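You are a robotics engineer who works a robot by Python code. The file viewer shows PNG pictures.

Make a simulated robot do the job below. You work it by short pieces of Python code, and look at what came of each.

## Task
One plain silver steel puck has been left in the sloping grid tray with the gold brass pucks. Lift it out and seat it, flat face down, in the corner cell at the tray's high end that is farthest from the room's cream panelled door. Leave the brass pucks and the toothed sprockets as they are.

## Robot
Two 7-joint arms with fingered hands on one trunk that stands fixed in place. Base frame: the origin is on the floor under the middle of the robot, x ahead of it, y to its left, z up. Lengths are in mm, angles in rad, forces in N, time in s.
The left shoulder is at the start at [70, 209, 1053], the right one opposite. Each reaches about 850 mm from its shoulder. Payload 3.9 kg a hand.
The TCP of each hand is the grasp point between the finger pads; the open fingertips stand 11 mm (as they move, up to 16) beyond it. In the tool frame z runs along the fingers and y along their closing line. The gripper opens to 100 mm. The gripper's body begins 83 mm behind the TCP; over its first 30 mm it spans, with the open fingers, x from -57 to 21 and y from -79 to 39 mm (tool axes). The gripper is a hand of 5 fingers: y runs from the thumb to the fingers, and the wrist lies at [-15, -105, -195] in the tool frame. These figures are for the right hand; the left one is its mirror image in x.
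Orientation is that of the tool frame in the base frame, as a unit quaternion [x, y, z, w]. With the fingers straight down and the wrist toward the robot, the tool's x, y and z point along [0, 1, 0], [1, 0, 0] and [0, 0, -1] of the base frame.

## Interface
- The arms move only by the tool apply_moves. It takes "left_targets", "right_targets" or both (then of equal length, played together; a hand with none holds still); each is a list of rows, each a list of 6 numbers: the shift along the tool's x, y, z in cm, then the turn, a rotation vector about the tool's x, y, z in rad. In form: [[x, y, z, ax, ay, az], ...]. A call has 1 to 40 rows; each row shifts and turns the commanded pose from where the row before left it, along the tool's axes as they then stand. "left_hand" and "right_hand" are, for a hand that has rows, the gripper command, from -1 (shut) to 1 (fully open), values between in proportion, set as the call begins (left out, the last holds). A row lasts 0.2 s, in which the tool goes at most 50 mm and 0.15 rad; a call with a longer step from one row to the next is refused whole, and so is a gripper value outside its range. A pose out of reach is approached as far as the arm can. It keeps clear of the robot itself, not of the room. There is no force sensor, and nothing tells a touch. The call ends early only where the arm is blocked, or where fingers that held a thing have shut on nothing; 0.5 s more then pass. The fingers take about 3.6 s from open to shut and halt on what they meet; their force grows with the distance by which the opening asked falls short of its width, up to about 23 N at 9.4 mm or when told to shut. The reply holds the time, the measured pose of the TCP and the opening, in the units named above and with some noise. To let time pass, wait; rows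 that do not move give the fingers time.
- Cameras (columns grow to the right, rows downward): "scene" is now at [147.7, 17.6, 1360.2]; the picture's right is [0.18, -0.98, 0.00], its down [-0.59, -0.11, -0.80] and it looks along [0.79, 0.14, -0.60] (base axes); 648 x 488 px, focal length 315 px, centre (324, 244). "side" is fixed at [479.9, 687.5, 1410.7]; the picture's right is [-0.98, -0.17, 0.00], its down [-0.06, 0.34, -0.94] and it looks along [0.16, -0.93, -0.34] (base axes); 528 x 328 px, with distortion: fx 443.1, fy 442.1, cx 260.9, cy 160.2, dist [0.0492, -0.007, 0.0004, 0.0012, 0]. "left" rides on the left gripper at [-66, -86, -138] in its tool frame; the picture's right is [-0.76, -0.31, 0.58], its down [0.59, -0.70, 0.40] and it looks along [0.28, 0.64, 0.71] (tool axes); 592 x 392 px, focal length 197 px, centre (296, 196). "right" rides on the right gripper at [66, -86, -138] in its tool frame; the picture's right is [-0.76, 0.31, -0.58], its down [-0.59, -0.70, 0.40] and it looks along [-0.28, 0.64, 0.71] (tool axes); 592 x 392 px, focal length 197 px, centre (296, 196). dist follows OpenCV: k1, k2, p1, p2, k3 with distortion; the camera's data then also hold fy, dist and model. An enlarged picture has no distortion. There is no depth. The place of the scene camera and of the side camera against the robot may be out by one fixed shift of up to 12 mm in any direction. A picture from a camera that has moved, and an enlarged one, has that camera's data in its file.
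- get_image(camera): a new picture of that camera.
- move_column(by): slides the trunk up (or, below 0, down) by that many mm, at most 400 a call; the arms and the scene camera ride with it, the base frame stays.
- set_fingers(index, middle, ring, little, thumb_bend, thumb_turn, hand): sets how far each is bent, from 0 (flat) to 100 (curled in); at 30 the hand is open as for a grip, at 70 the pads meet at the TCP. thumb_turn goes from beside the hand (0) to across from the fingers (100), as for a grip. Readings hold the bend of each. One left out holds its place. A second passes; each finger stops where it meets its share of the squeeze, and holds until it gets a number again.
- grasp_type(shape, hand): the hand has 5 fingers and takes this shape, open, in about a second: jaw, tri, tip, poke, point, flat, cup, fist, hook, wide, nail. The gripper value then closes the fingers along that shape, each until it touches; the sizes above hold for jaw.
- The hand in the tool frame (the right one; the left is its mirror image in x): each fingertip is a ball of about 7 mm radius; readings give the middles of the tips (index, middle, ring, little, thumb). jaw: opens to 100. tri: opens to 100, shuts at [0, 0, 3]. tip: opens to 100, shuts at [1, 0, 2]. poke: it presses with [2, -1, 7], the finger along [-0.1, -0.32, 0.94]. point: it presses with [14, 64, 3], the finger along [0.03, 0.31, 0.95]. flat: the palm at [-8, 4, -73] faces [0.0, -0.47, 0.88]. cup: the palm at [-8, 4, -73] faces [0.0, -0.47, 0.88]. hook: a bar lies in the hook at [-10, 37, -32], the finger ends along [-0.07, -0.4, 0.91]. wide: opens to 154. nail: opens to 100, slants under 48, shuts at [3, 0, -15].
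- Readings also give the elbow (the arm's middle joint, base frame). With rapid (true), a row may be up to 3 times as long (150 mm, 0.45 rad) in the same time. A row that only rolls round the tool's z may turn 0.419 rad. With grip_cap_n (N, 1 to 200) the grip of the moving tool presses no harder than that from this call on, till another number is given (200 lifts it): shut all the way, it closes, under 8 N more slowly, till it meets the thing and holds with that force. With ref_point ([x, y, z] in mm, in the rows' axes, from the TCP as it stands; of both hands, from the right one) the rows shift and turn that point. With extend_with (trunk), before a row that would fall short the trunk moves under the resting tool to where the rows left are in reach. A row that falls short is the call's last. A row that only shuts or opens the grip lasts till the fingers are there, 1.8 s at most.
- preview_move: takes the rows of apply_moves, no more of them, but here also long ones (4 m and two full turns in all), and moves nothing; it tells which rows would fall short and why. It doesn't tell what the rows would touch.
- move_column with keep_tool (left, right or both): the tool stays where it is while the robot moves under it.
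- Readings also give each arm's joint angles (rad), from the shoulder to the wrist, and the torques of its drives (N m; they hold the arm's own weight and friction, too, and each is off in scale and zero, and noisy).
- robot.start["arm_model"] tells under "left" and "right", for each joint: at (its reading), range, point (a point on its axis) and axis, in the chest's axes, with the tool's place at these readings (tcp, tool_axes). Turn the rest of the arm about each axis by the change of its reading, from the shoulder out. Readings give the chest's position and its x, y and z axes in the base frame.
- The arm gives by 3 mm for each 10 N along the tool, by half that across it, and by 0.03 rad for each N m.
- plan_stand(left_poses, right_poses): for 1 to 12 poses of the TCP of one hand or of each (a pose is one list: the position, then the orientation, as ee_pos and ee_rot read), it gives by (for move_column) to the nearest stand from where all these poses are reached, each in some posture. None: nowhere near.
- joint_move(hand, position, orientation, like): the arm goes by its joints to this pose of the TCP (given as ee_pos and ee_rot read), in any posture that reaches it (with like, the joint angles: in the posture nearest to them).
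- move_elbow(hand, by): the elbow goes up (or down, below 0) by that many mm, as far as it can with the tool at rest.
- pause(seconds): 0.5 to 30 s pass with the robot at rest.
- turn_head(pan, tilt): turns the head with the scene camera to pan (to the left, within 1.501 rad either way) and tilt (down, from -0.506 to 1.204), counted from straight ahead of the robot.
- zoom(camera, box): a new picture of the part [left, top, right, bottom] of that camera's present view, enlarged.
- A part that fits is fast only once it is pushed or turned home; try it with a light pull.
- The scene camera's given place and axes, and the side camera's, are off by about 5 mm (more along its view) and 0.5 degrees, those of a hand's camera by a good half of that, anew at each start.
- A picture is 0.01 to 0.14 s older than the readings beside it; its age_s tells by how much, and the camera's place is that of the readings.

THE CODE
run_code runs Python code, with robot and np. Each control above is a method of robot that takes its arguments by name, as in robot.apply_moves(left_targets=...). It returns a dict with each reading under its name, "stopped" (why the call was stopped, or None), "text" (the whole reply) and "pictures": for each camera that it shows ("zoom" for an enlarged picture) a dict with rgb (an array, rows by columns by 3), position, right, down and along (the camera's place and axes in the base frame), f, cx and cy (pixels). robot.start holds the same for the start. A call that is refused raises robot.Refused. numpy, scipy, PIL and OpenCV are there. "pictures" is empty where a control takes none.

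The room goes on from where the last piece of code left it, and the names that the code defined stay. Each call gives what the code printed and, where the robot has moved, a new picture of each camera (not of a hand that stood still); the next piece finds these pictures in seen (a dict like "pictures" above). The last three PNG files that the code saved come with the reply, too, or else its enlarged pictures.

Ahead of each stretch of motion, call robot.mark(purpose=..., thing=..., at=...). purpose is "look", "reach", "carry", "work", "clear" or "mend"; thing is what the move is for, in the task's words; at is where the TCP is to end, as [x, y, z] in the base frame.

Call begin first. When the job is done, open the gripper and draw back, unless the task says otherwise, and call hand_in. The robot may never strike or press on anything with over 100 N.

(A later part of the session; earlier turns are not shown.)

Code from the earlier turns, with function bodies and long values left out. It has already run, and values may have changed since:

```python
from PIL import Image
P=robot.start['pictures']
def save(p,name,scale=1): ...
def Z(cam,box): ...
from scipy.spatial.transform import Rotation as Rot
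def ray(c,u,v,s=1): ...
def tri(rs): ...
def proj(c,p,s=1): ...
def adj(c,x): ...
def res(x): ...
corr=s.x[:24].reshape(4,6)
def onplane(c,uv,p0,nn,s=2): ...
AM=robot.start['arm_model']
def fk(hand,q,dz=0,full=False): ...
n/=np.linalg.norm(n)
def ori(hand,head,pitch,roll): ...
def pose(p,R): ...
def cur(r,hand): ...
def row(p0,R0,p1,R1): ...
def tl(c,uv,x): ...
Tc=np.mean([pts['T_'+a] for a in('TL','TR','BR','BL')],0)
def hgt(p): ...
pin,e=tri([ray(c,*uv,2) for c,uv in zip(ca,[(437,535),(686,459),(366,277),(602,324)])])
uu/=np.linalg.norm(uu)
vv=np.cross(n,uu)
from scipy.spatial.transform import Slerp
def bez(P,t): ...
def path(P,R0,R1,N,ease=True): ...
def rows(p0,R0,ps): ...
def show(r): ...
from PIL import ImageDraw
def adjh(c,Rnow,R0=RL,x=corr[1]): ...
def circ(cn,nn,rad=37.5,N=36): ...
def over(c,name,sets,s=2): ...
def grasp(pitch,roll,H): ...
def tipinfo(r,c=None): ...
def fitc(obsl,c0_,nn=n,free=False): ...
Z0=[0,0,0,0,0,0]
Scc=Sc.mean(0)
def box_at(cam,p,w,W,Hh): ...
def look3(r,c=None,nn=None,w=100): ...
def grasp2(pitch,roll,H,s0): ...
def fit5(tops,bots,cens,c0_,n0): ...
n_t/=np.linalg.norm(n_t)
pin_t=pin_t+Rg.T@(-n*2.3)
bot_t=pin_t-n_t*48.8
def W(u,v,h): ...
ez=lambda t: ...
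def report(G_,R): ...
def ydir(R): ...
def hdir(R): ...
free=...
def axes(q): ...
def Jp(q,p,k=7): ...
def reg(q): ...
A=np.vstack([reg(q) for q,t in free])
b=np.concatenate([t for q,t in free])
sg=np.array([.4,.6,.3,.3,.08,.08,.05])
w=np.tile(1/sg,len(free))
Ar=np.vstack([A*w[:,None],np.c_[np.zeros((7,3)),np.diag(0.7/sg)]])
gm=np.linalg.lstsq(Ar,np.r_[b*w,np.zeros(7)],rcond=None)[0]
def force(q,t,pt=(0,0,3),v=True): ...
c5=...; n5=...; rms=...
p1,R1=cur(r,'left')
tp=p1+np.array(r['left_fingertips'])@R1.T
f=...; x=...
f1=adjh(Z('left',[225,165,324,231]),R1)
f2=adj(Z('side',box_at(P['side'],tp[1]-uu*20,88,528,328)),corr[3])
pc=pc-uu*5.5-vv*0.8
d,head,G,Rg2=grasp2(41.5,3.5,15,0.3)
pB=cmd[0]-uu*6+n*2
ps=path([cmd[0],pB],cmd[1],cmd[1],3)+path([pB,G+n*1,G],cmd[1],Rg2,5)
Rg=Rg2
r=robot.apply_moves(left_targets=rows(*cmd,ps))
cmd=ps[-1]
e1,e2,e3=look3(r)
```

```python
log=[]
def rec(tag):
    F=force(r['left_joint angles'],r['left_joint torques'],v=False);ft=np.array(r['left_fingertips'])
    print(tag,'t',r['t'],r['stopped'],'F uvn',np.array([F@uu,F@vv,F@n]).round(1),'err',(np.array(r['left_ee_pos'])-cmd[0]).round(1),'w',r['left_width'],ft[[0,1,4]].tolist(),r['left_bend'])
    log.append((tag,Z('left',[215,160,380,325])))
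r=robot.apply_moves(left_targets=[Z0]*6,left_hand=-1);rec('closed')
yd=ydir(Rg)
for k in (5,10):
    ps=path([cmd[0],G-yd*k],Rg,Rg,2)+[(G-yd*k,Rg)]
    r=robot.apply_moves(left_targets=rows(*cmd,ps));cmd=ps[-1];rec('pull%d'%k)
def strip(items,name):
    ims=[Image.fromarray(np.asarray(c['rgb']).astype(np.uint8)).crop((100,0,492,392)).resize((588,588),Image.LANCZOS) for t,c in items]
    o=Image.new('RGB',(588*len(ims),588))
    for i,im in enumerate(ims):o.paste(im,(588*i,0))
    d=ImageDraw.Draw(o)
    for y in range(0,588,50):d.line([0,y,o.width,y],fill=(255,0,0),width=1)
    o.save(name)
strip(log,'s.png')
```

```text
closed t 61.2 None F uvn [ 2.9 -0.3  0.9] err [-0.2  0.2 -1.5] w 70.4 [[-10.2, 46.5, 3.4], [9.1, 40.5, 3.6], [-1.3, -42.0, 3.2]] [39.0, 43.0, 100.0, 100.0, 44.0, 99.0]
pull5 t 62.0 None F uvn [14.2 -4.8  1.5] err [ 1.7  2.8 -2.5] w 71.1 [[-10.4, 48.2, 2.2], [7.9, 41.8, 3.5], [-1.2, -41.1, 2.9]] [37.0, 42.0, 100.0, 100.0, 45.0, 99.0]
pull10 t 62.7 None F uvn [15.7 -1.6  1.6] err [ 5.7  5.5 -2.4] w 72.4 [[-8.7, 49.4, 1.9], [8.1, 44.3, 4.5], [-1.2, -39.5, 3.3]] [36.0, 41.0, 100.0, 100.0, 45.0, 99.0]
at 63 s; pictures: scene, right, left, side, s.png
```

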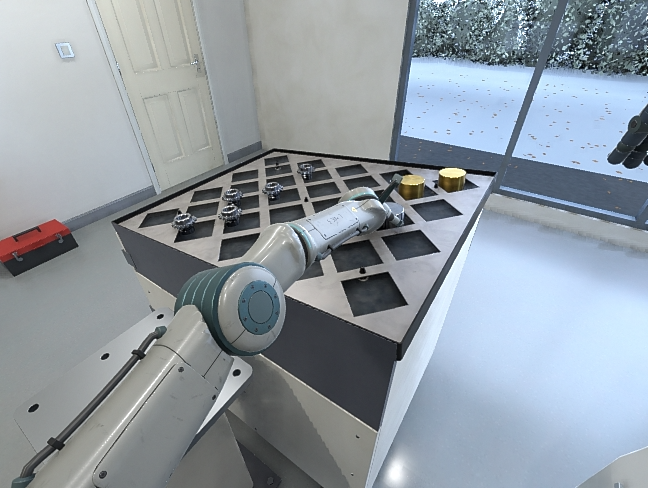

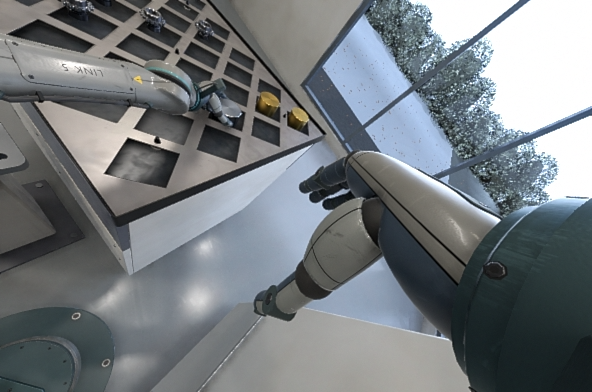

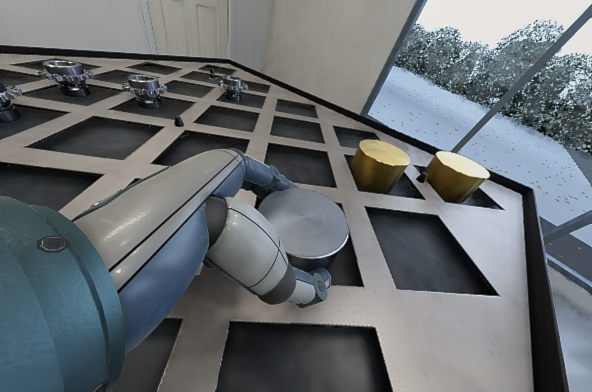

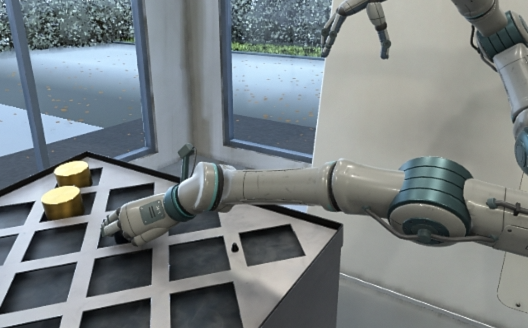

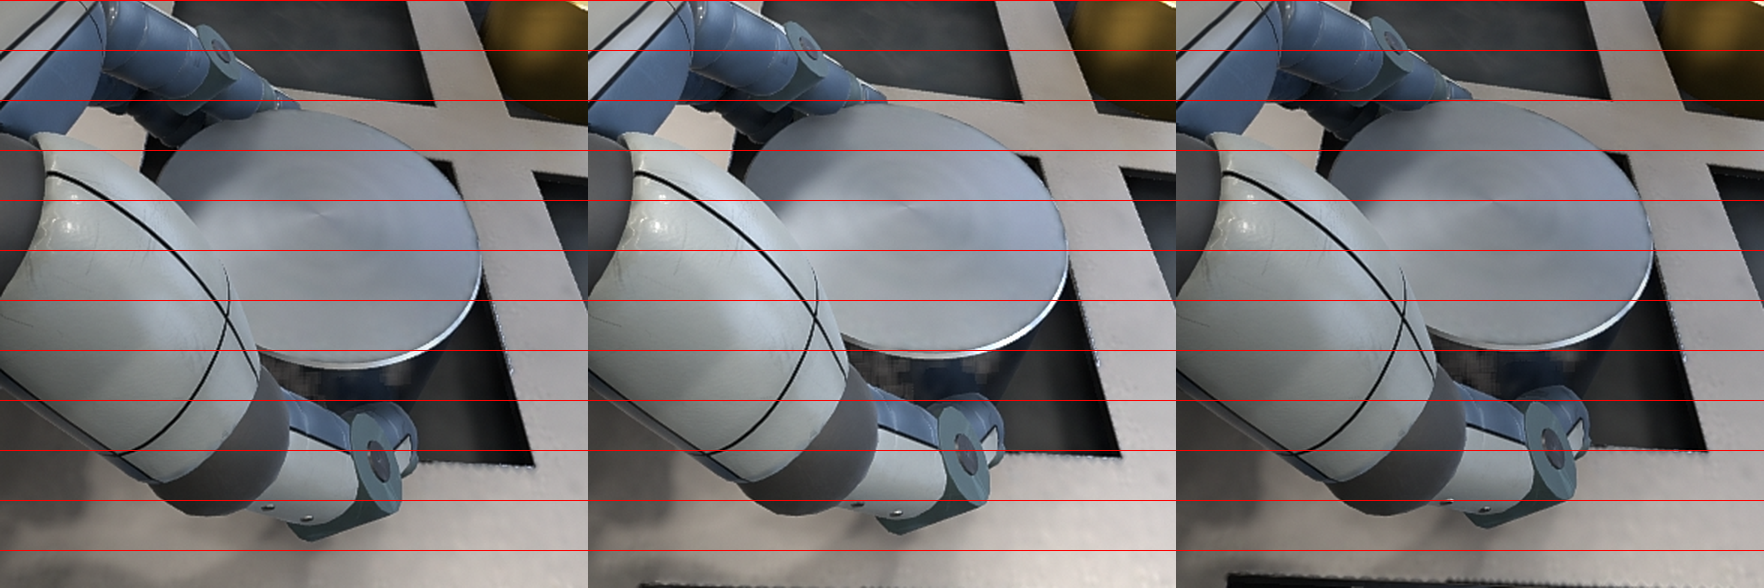

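```python
ps=path([cmd[0],G-yd*16],Rg,Rg,2)+[(G-yd*16,Rg)]*3
r=robot.apply_moves(left_targets=rows(*cmd,ps));cmd=ps[-1];rec('pull16')
ps=path([cmd[0],G-yd*3],Rg,Rg,4)
r=robot.apply_moves(left_targets=rows(*cmd,ps));cmd=ps[-1];rec('back3')
strip([log[0],log[-2],log[-1]],'s.png');show(r)
```

```text
pull16 t 64.0 None F uvn [21.  1.  2.] err [ 6.9  7.  -2.4] w 75.3 [[-9.6, 52.6, 1.1], [7.3, 46.7, 4.2], [-1.4, -35.7, 3.5]] [33.0, 38.0, 100.0, 100.0, 45.0, 99.0]
back3 t 65.3 None F uvn [-1.7  5.6  2.4] err [ 0.1  1.6 -0.8] w 69.9 [[-9.2, 49.3, 2.1], [9.0, 42.0, 4.3], [-0.8, -41.4, 2.2]] [36.0, 42.0, 100.0, 100.0, 44.0, 99.0]
t 65.3
stopped None
left_ee_pos [849.8, -18.3, 1000.0]
left_ee_rot [0.373, 0.818, -0.208, 0.386]
left_width 69.9
left_bend [36.0, 42.0, 100.0, 100.0, 44.0, 99.0]
left_fingertips [[-9.2, 49.3, 2.1], [9.0, 42.0, 4.3], [22.5, -19.6, -54.1], [32.1, -17.0, -62.2], [-0.8, -41.4, 2.2]]
left_joint angles [1.754, -0.138, 0.595, 0.447, -0.976, -0.483, 1.911]
left_joint torques [20.77, -2.47, 2.15, -4.81, 0.05, 1.39, -0.13]
left_elbow [353.7, 152.6, 1154.4]
chest position [0.2, 0.2, 1128.0]
at 65 s; pictures: scene, right, side, s.png
```

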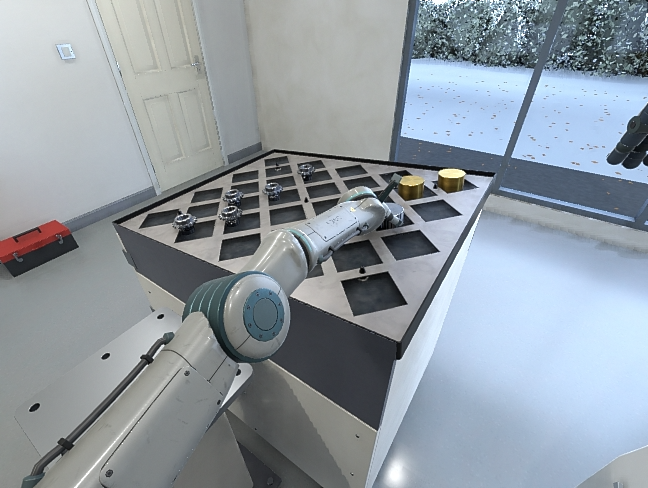

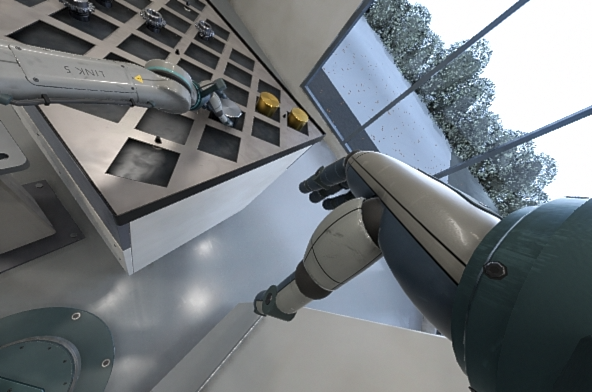

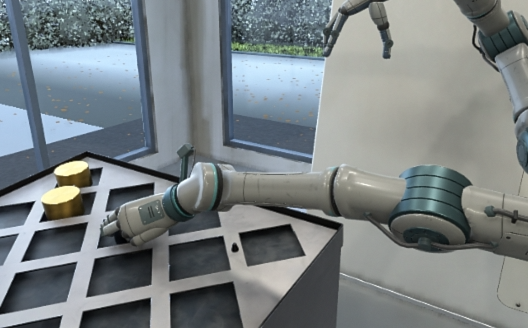

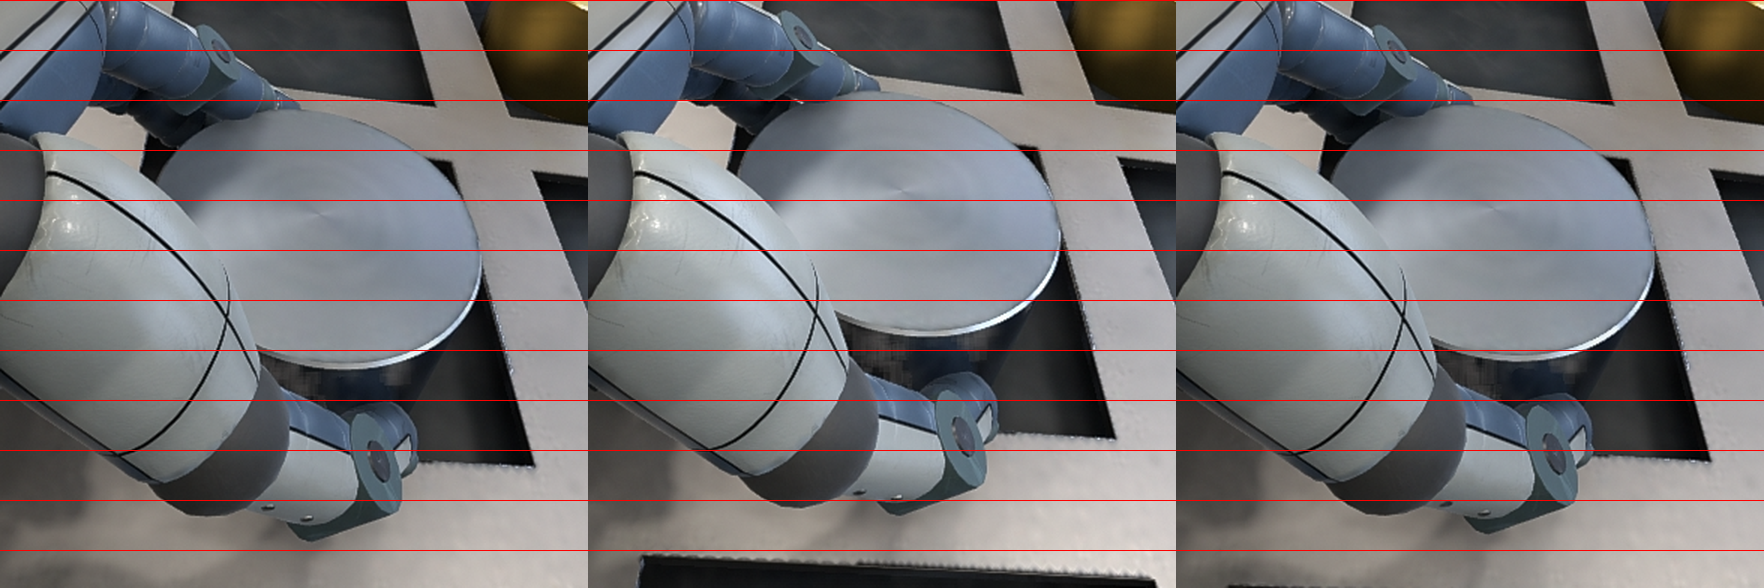

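```python
r=robot.set_fingers(thumb_bend=80,hand='left');rec('thumb80')
r=robot.pause(seconds=1.0);rec('wait')
strip(log[-3:],'s.png');show(r);tipinfo(r)
```

```text
thumb80 t 66.1 None F uvn [11.1  0.4  1.3] err [ 2.5  4.4 -1.3] w 75.1 [[-9.5, 44.4, 2.4], [8.9, 38.5, 3.7], [-0.9, -45.6, 4.7]] [39.0, 44.0, 100.0, 100.0, 39.0, 99.0]
wait t 67.1 None F uvn [9.1 1.2 1.9] err [ 2.4  4.5 -1.2] w 75.1 [[-9.5, 44.4, 2.4], [8.9, 38.5, 3.7], [-0.7, -45.6, 5.8]] [39.0, 44.0, 100.0, 100.0, 38.0, 99.0]
t 67.1
stopped None
left_ee_pos [852.1, -15.4, 999.6]
left_ee_rot [0.374, 0.817, -0.21, 0.386]
left_width 75.1
left_bend [39.0, 44.0, 100.0, 100.0, 38.0, 99.0]
left_fingertips [[-9.5, 44.4, 2.4], [8.9, 38.5, 3.7], [22.5, -19.6, -54.1], [32.1, -17.0, -62.2], [-0.7, -45.6, 5.8]]
left_joint angles [1.754, -0.129, 0.607, 0.447, -0.969, -0.482, 1.892]
left_joint torques [19.96, -4.37, 3.04, -2.8, 0.39, 1.0, -0.42]
left_elbow [350.7, 156.1, 1155.5]
chest position [1.6, 1.7, 1127.9]
I h 22.5 rad 46.2 ang 10.7
M h 7.5 rad 41.1 ang 25.4
R h 31.9 rad 60.8 ang 126.0
L h 30.2 rad 72.1 ang 120.9
T h 8.5 rad 43.6 ang -158.7
at 67 s; pictures: scene, left, side, s.png
```

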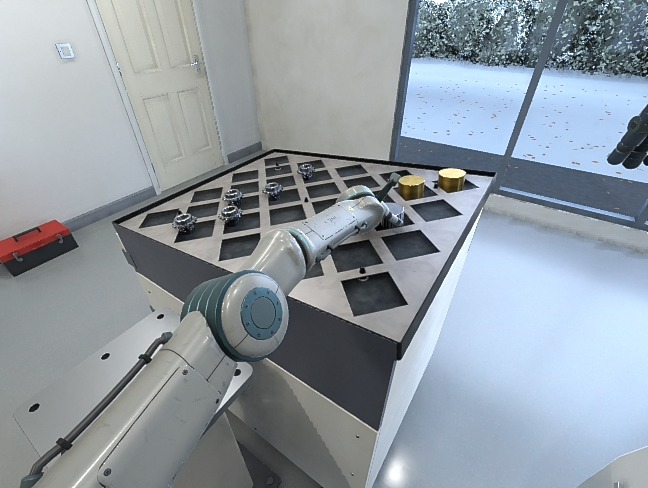

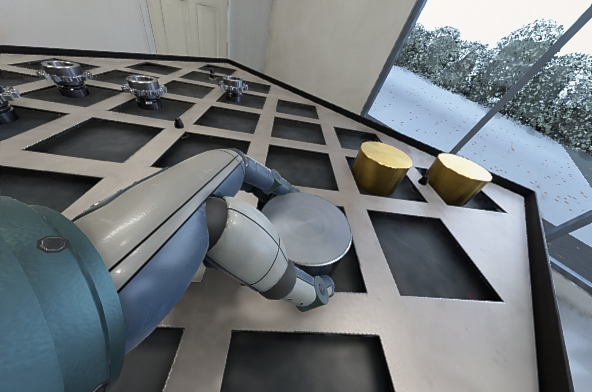

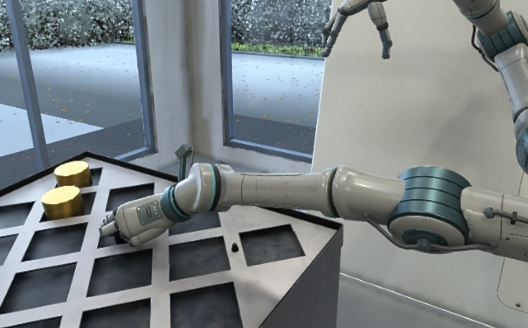

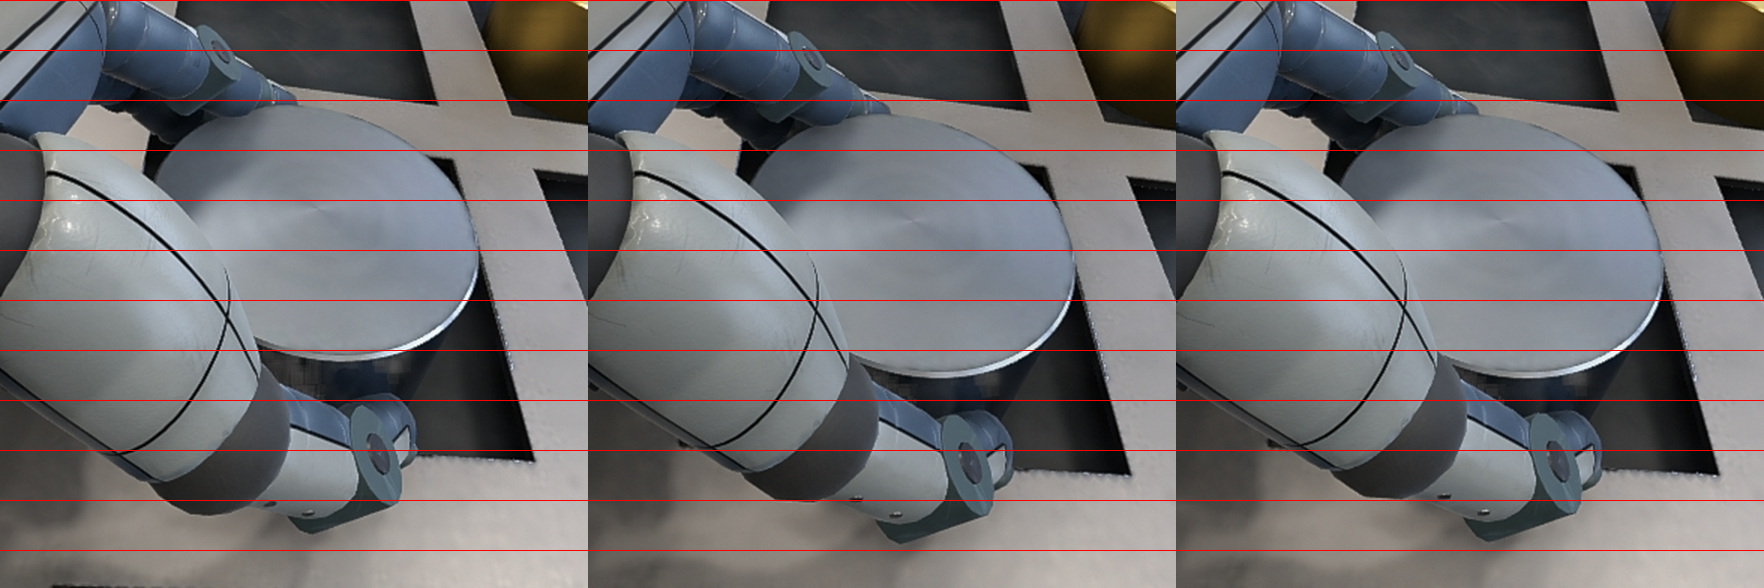

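```python
G=G-yd*1.5
r=robot.apply_moves(left_targets=[row(*cmd,G,Rg)]+[Z0]*7,left_hand=-1);cmd=(G,Rg);rec('regrip');show(r);print(r['left_shape'])
strip([log[0],log[4],log[-1]],'s.png')
def iksim(q,ps,dz=75):
    q=np.array(q,float);out=[]
    for p,R in ps:
        for it in range(30):
            T,Rt,pp=fk('left',q,dz,full=True);A=axes(q)
            Jm=np.vstack([np.cross(A,T-pp).T/300,A.T]);e=np.r_[(p-T)/300,Rot.from_matrix(R@Rt.T).as_rotvec()]
            q=q+0.5*Jm.T@np.linalg.solve(Jm@Jm.T+1e-5*np.eye(6),e)
        out.append(np.r_[q,np.linalg.norm(pp[5]-pp[1])])
    return np.array(out)
sh=np.array([70,208.7,1128.]);axr=(sh-G)/np.linalg.norm(sh-G)
print('tilt dir',np.degrees(np.arctan2(np.cross(axr,n)@vv,np.cross(axr,n)@uu)))
def place(u,v,e,R):
    nn=R@n_t;return W(u,v,e+37.5*np.linalg.norm(np.cross(nn,n)))-R@bot_t
def tiltR(deg,dirdeg): 
    dv=uu*np.cos(np.radians(dirdeg))+vv*np.sin(np.radians(dirdeg));return Rot.from_rotvec(np.cross(n,dv)*np.radians(deg)).as_matrix()
b0=G+Rg@bot_t;u0,v0=(b0-Tc)@uu,(b0-Tc)@vv;print(u0,v0,hgt(b0),(pc-Tc)@uu,(pc-Tc)@vv)
Rpsi=lambda a:Rot.from_rotvec(axr*np.radians(a)).as_matrix()@Rg
R30=Rpsi(30)
Rflat=Rot.from_rotvec(n*np.radians(20)).as_matrix()@Rot.from_rotvec(np.cross(Rg@n_t,n)).as_matrix()@Rg
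Rend=tiltR(22,45)@Rflat
sl=Slerp([0,1],Rot.from_matrix([R30,Rend]))
cp=[np.array([u0,v0]),[170,-75],[0,-110],[-2,-2]]
psi=[1.5,4,7,10,13,16,19,22,24.5,26.5,28,29.2,30]
hb=[1,3,6,9.5,13.5,18,22.5,27,31.5,35.5,39,41,42]
ps=[]
for i in range(36):
    u,v=bez(cp,ez((i-8)/27))
    if i<13: R=Rpsi(psi[i]);p=W(u,v,hgt(b0)+hb[i])-R@bot_t;e13=hgt(circ(p+R@bot_t,R@n_t)).min()
    else: R=sl(ez((i-12)/16)).as_matrix();p=place(u,v,e13+(4-e13)*ez((i-31)/4),R)
    ps.append((p,R))
Q=iksim(r['left_joint angles'],ps)
for (p,R),q in zip(ps,Q):
    cb=circ(p+R@bot_t,R@n_t);lo=cb[np.argmin(hgt(cb))]
    print('low u%.0f v%.0f h%.1f'%((lo-Tc)@uu,(lo-Tc)@vv,hgt(lo)),'tilt %.0f'%np.degrees(np.arccos((R@n_t)[2])),'gy %.2f'%(-R[2,1]),'LPIP %.1f LMCP %.1f'%(hgt(p+R@[44,14,-47])-11,hgt(p+R@[47,20,-80.5])-11),'pin %.0f'%np.linalg.norm(cb-pin,axis=1).min(),q.round(2))
rw=rows(*cmd,ps);print(robot.preview_move(left_targets=rw)['text'])
```

```text
regrip t 68.8 None F uvn [9.3 0.9 2.5] err [ 0.6  3.3 -0.6] w 72.6 [[-8.2, 44.7, 3.4], [9.2, 37.6, 4.4], [-0.9, -45.2, 4.5]] [40.0, 45.0, 100.0, 100.0, 39.0, 98.0]
t 68.8
stopped None
left_ee_pos [851.4, -15.6, 1000.1]
left_ee_rot [0.374, 0.817, -0.211, 0.386]
left_width 72.6
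left_bend [40.0, 45.0, 100.0, 100.0, 39.0, 98.0]
left_fingertips [[-8.2, 44.7, 3.4], [9.2, 37.6, 4.4], [21.4, -18.9, -55.3], [32.1, -17.0, -62.2], [-0.9, -45.2, 4.5]]
left_joint angles [1.744, -0.133, 0.613, 0.429, -0.965, -0.485, 1.878]
left_joint torques [19.31, -4.38, 2.88, -2.69, 0.51, 0.84, -0.4]
left_elbow [353.5, 153.3, 1153.9]
chest position [1.3, 1.7, 1127.9]
tri
tilt dir 53.47204885909335
246.21355084230177 -120.22886851509587 -20.409383761455047 245.7648772659952 -122.1605296210165
low u217 v-143 h-24.5 tilt 1 gy 0.07 LPIP 2.8 LMCP 22.6 pin 185 [  1.74  -0.13   0.63   0.43  -0.95  -0.49   1.87 623.31]
low u213 v-138 h-21.0 tilt 2 gy 0.11 LPIP 2.8 LMCP 21.7 pin 185 [  1.74  -0.11   0.66   0.43  -0.93  -0.49   1.86 623.34]
low u209 v-126 h-16.4 tilt 5 gy 0.15 LPIP 3.3 LMCP 21.1 pin 184 [  1.74  -0.1    0.69   0.43  -0.9   -0.49   1.84 623.4 ]
low u228 v-87 h-12.5 tilt 8 gy 0.19 LPIP 4.2 LMCP 20.8 pin 184 [  1.73  -0.08   0.73   0.42  -0.87  -0.49   1.83 623.5 ]
low u247 v-83 h-9.8 tilt 11 gy 0.24 LPIP 5.6 LMCP 21.0 pin 183 [  1.73  -0.07   0.77   0.42  -0.84  -0.5    1.81 623.62]
low u260 v-86 h-7.1 tilt 14 gy 0.28 LPIP 7.4 LMCP 21.6 pin 183 [  1.72  -0.05   0.8    0.42  -0.81  -0.51   1.8  623.77]
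low u259 v-86 h-4.4 tilt 17 gy 0.32 LPIP 9.2 LMCP 22.2 pin 182 [  1.72  -0.04   0.84   0.41  -0.78  -0.51   1.78 623.94]
low u259 v-86 h-1.8 tilt 20 gy 0.36 LPIP 10.9 LMCP 22.7 pin 182 [  1.71  -0.02   0.87   0.41  -0.75  -0.52   1.77 624.13]
low u265 v-89 h1.2 tilt 22 gy 0.39 LPIP 13.1 LMCP 23.8 pin 182 [  1.71  -0.01   0.9    0.4   -0.73  -0.53   1.76 624.31]
low u264 v-89 h4.0 tilt 24 gy 0.42 LPIP 15.3 LMCP 25.0 pin 181 [  1.72   0.     0.92   0.42  -0.71  -0.53   1.77 623.57]
low u261 v-88 h6.5 tilt 26 gy 0.44 LPIP 17.4 LMCP 26.5 pin 178 [  1.74   0.03   0.9    0.49  -0.72  -0.5    1.8  621.02]
low u257 v-86 h7.8 tilt 27 gy 0.45 LPIP 18.3 LMCP 26.8 pin 174 [  1.78   0.07   0.88   0.57  -0.73  -0.47   1.85 616.59]
low u251 v-83 h8.3 tilt 28 gy 0.46 LPIP 18.5 LMCP 26.7 pin 168 [  1.82   0.1    0.84   0.66  -0.75  -0.42   1.9  610.3 ]
low u243 v-80 h8.3 tilt 28 gy 0.46 LPIP 18.6 LMCP 26.9 pin 160 [  1.88   0.12   0.78   0.76  -0.78  -0.38   1.97 602.27]
low u234 v-77 h8.3 tilt 28 gy 0.47 LPIP 18.8 LMCP 27.2 pin 150 [  1.94   0.13   0.7    0.86  -0.8   -0.33   2.04 592.7 ]
low u222 v-74 h8.3 tilt 28 gy 0.47 LPIP 19.2 LMCP 27.8 pin 138 [  2.02   0.12   0.62   0.96  -0.81  -0.29   2.13 581.71]
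low u208 v-70 h8.3 tilt 28 gy 0.48 LPIP 19.8 LMCP 28.5 pin 126 [  2.09   0.1    0.54   1.06  -0.82  -0.24   2.21 569.49]
low u193 v-67 h8.3 tilt 28 gy 0.49 LPIP 20.5 LMCP 29.5 pin 112 [  2.17   0.06   0.46   1.16  -0.81  -0.21   2.3  556.31]
low u176 v-64 h8.4 tilt 28 gy 0.50 LPIP 21.3 LMCP 30.7 pin 98 [  2.25   0.02   0.4    1.25  -0.8   -0.18   2.37 542.48]
low u163 v-65 h8.4 tilt 28 gy 0.51 LPIP 22.2 LMCP 31.9 pin 84 [  2.33  -0.03   0.35   1.34  -0.78  -0.16   2.43 528.33]
low u144 v-62 h8.3 tilt 28 gy 0.52 LPIP 23.2 LMCP 33.3 pin 71 [  2.4   -0.07   0.32   1.42  -0.75  -0.15   2.48 514.18]
low u126 v-59 h8.3 tilt 28 gy 0.53 LPIP 24.2 LMCP 34.8 pin 59 [  2.47  -0.11   0.31   1.49  -0.72  -0.15   2.53 500.29]
low u107 v-56 h8.3 tilt 28 gy 0.54 LPIP 25.2 LMCP 36.2 pin 50 [  2.53  -0.14   0.3    1.56  -0.7   -0.15   2.57 486.84]
low u90 v-51 h8.3 tilt 29 gy 0.54 LPIP 26.2 LMCP 37.5 pin 43 [  2.59  -0.17   0.31   1.63  -0.67  -0.16   2.6  473.91]
low u74 v-46 h8.4 tilt 29 gy 0.55 LPIP 27.1 LMCP 38.7 pin 39 [  2.64  -0.18   0.32   1.69  -0.65  -0.17   2.63 461.51]
low u65 v-44 h8.4 tilt 29 gy 0.55 LPIP 27.8 LMCP 39.7 pin 37 [  2.69  -0.19   0.32   1.74  -0.64  -0.17   2.65 449.59]
low u53 v-37 h8.4 tilt 29 gy 0.56 LPIP 28.3 LMCP 40.5 pin 36 [  2.73  -0.2    0.33   1.79  -0.63  -0.17   2.67 438.11]
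low u44 v-29 h8.4 tilt 29 gy 0.56 LPIP 28.7 LMCP 40.9 pin 35 [  2.77  -0.2    0.33   1.84  -0.62  -0.16   2.67 427.04]
low u36 v-20 h8.3 tilt 29 gy 0.56 LPIP 28.8 LMCP 41.1 pin 34 [  2.81  -0.2    0.33   1.89  -0.62  -0.14   2.67 416.42]
low u31 v-11 h8.3 tilt 29 gy 0.56 LPIP 28.8 LMCP 41.1 pin 33 [  2.83  -0.19   0.33   1.93  -0.63  -0.12   2.67 406.73]
low u28 v-3 h8.3 tilt 29 gy 0.56 LPIP 28.8 LMCP 41.1 pin 32 [  2.85  -0.18   0.32   1.96  -0.64  -0.1    2.66 398.45]
low u26 v5 h8.3 tilt 29 gy 0.56 LPIP 28.8 LMCP 41.1 pin 31 [  2.87  -0.17   0.31   1.99  -0.65  -0.09   2.66 391.67]
low u25 v12 h7.7 tilt 29 gy 0.56 LPIP 28.2 LMCP 40.5 pin 30 [  2.88  -0.17   0.3    2.01  -0.65  -0.07   2.65 386.32]
low u24 v17 h6.2 tilt 29 gy 0.56 LPIP 26.6 LMCP 38.9 pin 30 [  2.88  -0.17   0.3    2.03  -0.66  -0.06   2.65 382.35]
low u24 v20 h4.7 tilt 29 gy 0.56 LPIP 25.1 LMCP 37.4 pin 30 [  2.89  -0.17   0.29   2.04  -0.67  -0.04   2.64 379.9 ]
low u24 v21 h4.0 tilt 29 gy 0.56 LPIP 24.5 LMCP 36.8 pin 30 [  2.89  -0.17   0.29   2.04  -0.67  -0.04   2.64 379.07]
every row is in reach
left fingertips at the last pose, as now bent (base frame): [[613.0, 51.0, 1022.0], [598.0, 44.0, 1013.0], [532.0, 45.0, 1063.0], [522.0, 50.0, 1058.0], [568.0, -13.0, 1066.0]]
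at 69 s; pictures: scene, side, s.png
```

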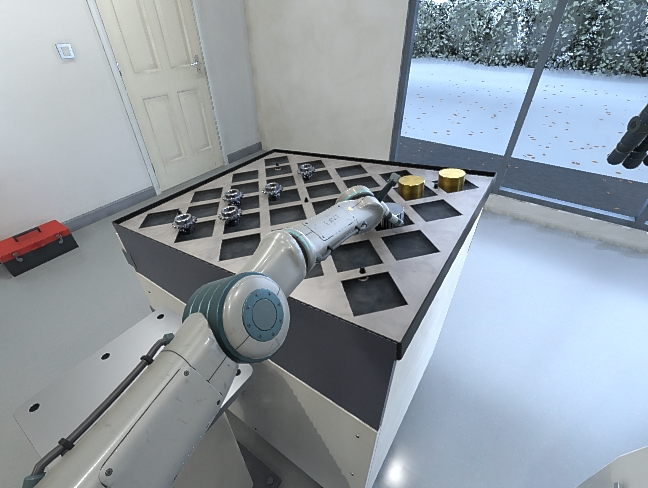

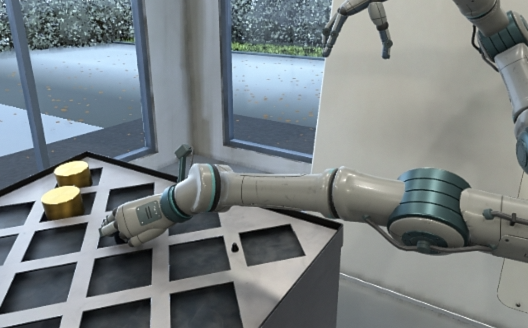

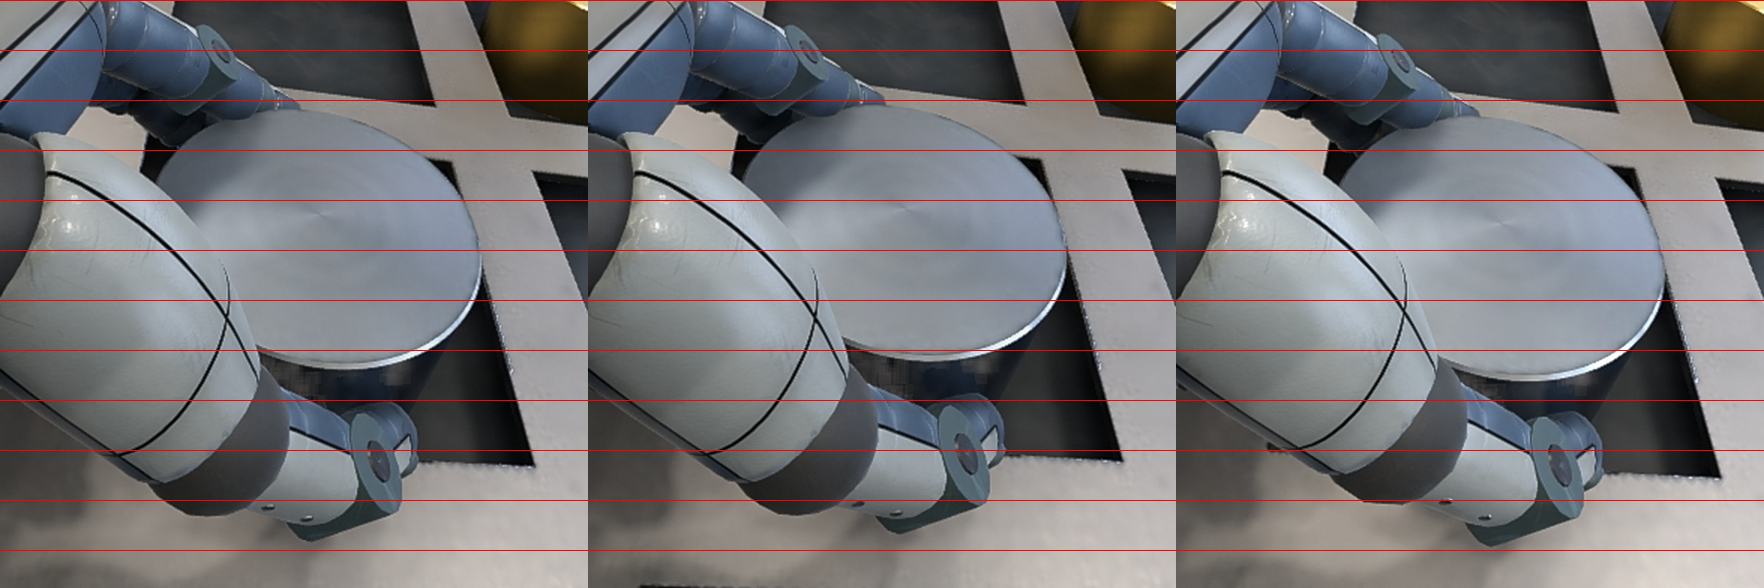

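```python
G=G+yd*2.0+hdir(Rg)*0.3
r=robot.apply_moves(left_targets=[row(*cmd,G,Rg)]+[Z0]*2,left_hand=0.85);cmd=(G,Rg);rec('open')
r=robot.apply_moves(left_targets=[Z0]*8,left_hand=-1);rec('closed2')
strip([log[0],log[-2],log[-1]],'s.png');tipinfo(r);show(r)
```

```text
open t 69.9 None F uvn [-2.2  1.3  0.5] err [ 0.1 -1.1 -0.6] w 95.1 [[-9.5, 54.1, 0.5], [8.6, 54.2, 4.0], [0.2, -53.9, 2.8]] [32.0, 32.0, 97.0, 99.0, 32.0, 98.0]
closed2 t 72.6 None F uvn [ 2.4 -0.3  0.2] err [ 0.1 -1.5 -2.6] w 69.6 [[-8.7, 46.0, 2.5], [8.7, 40.0, 4.4], [0.2, -42.7, 2.8]] [39.0, 43.0, 100.0, 100.0, 44.0, 99.0]
I h 19.9 rad 46.4 ang 7.0
M h 5.2 rad 40.4 ang 19.7
R h 29.7 rad 57.8 ang 129.1
L h 28.0 rad 69.0 ang 124.3
T h 7.8 rad 42.7 ang -158.1
t 72.6
stopped None
left_ee_pos [852.7, -19.4, 997.9]
left_ee_rot [0.375, 0.816, -0.21, 0.385]
left_width 69.6
left_bend [39.0, 43.0, 100.0, 100.0, 44.0, 99.0]
left_fingertips [[-8.7, 46.0, 2.5], [8.7, 40.0, 4.4], [22.3, -19.9, -53.6], [31.7, -18.6, -61.6], [0.2, -42.7, 2.8]]
left_joint angles [1.714, -0.147, 0.644, 0.374, -0.942, -0.506, 1.829]
left_joint torques [21.5, -0.88, 1.9, -5.21, -0.15, 0.87, -0.22]
left_elbow [352.5, 147.0, 1143.1]
chest position [0.3, 0.6, 1126.5]
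at 73 s; pictures: scene, left, side, s.png
```

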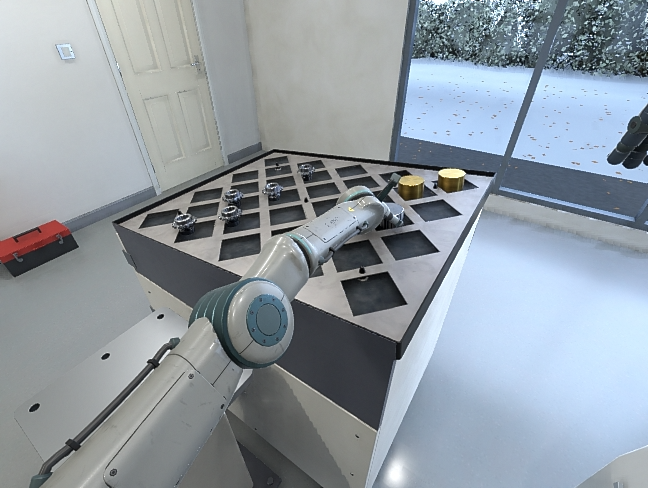

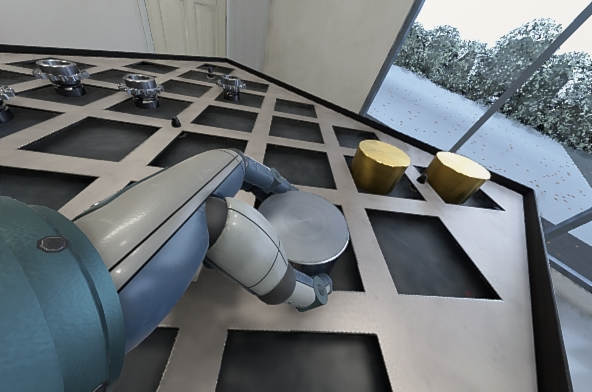

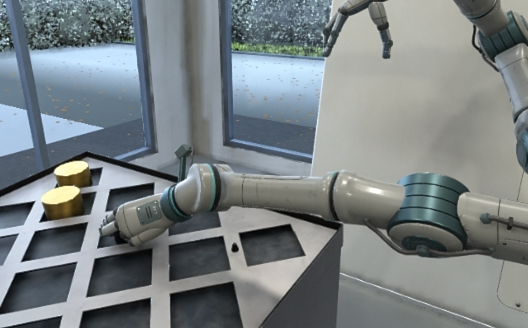

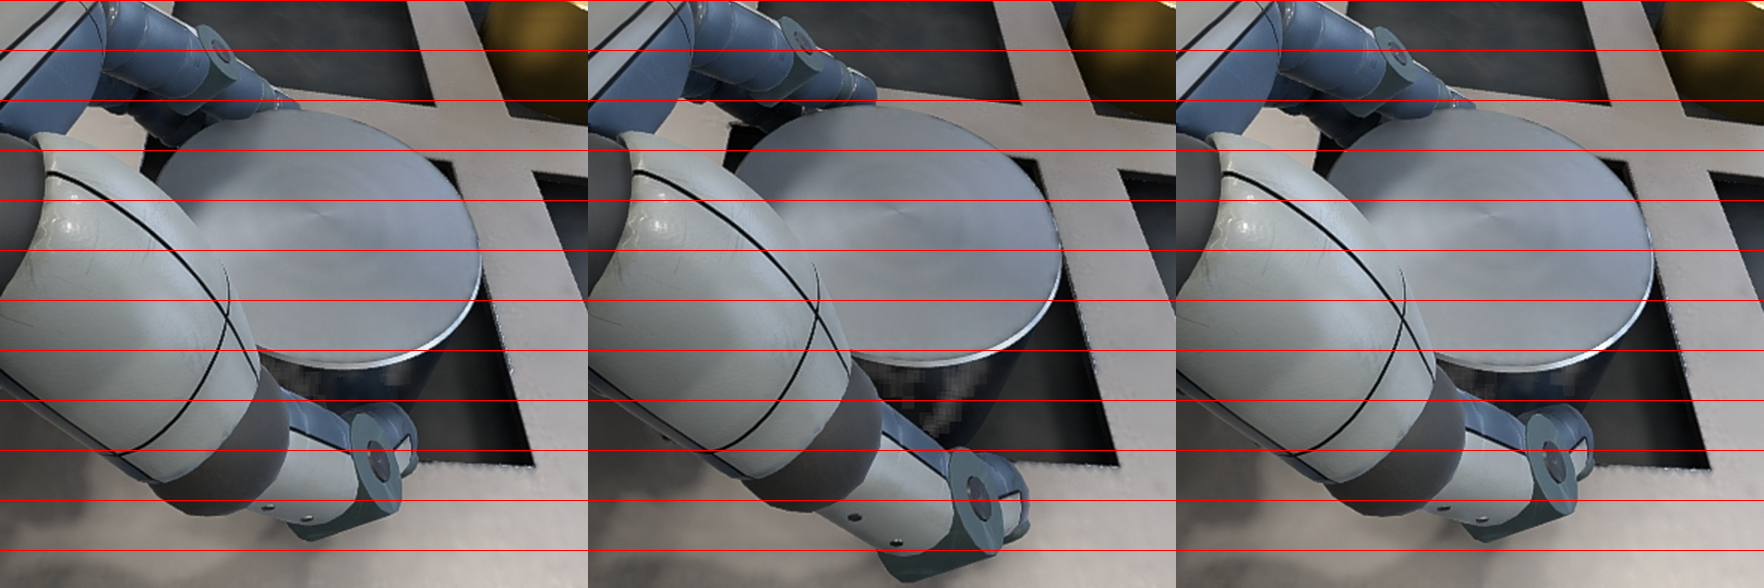

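```python
axr=(sh-G)/np.linalg.norm(sh-G)
b0=G+Rg@bot_t;u0,v0=(b0-Tc)@uu,(b0-Tc)@vv
R30=Rpsi(30);sl=Slerp([0,1],Rot.from_matrix([R30,Rend]))
cp=[np.array([u0,v0]),[170,-75],[0,-110],[-2,-2]]
psi=[1.5,4.5,8,11.5,15,18,21,23.5,25.5,27,28.3,29.3,30]
hb=[1.2,3.7,7,10.5,14.5,19,23.5,28,32.5,36.5,40,42.3,43.5]
ps=[]
for i in range(36):
    u,v=bez(cp,ez((i-7)/28))
    if i<13: R=Rpsi(psi[i]);p=W(u,v,hgt(b0)+hb[i])-R@bot_t;e13=hgt(circ(p+R@bot_t,R@n_t)).min()
    else: R=sl(ez((i-12)/16)).as_matrix();p=place(u,v,e13+(4-e13)*ez((i-31)/4),R)
    ps.append((p,R))
rw=rows(*cmd,ps);pv=robot.preview_move(left_targets=rw);print(pv['text'])
if pv['text'].startswith('every row'):
    robot.mark(purpose='carry',thing='silver steel puck',at=[float(v) for v in Tc+n*18])
    r=robot.apply_moves(left_targets=rw);show(r);cmd=ps[-1]
force(r['left_joint angles'],r['left_joint torques'])
p1,R1=cur(r,'left');c=p1+R1@pin_t
print(cmd[0],hgt(c))
tipinfo(r,c);e1,e2,e3=look3(r,c,R1@n_t,w=140)
```

```text
every row is in reach
left fingertips at the last pose, as now bent (base frame): [[614.0, 52.0, 1021.0], [599.0, 46.0, 1011.0], [531.0, 44.0, 1062.0], [521.0, 50.0, 1058.0], [568.0, -11.0, 1065.0]]
t 80.3
stopped None
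left_ee_pos [588.0, 20.8, 1039.3]
left_ee_rot [0.105, 0.849, -0.375, 0.357]
left_width 67.3
left_bend [40.0, 41.0, 100.0, 100.0, 44.0, 100.0]
left_fingertips [[-7.9, 43.3, 3.2], [9.8, 42.8, 3.4], [22.4, -20.9, -54.9], [31.7, -18.6, -61.6], [9.7, -41.2, 3.0]]
left_joint angles [2.887, -0.195, 0.279, 2.046, -0.105, -0.017, 2.082]
left_joint torques [20.64, 6.27, -1.79, -11.59, 0.48, 4.17, 0.48]
left_elbow [167.1, 146.0, 1394.8]
chest position [2.5, -0.2, 1128.7]
ext force on hand u,v,n [  0.6   2.5 -17.3] resid [ 0.3 -1.6  0.9  6.4  0.7  3.9  3.5]
[ 585.821   22.857 1044.503] 57.99168819271776
I h 28.9 rad 39.0 ang 26.1
M h 16.2 rad 31.4 ang 42.0
R h 66.0 rad 59.7 ang 141.1
L h 61.6 rad 70.1 ang 138.6
T h 54.6 rad 43.6 ang -147.5
at 80 s; pictures: scene, left, side, e1.png, e2.png, e3.png
```

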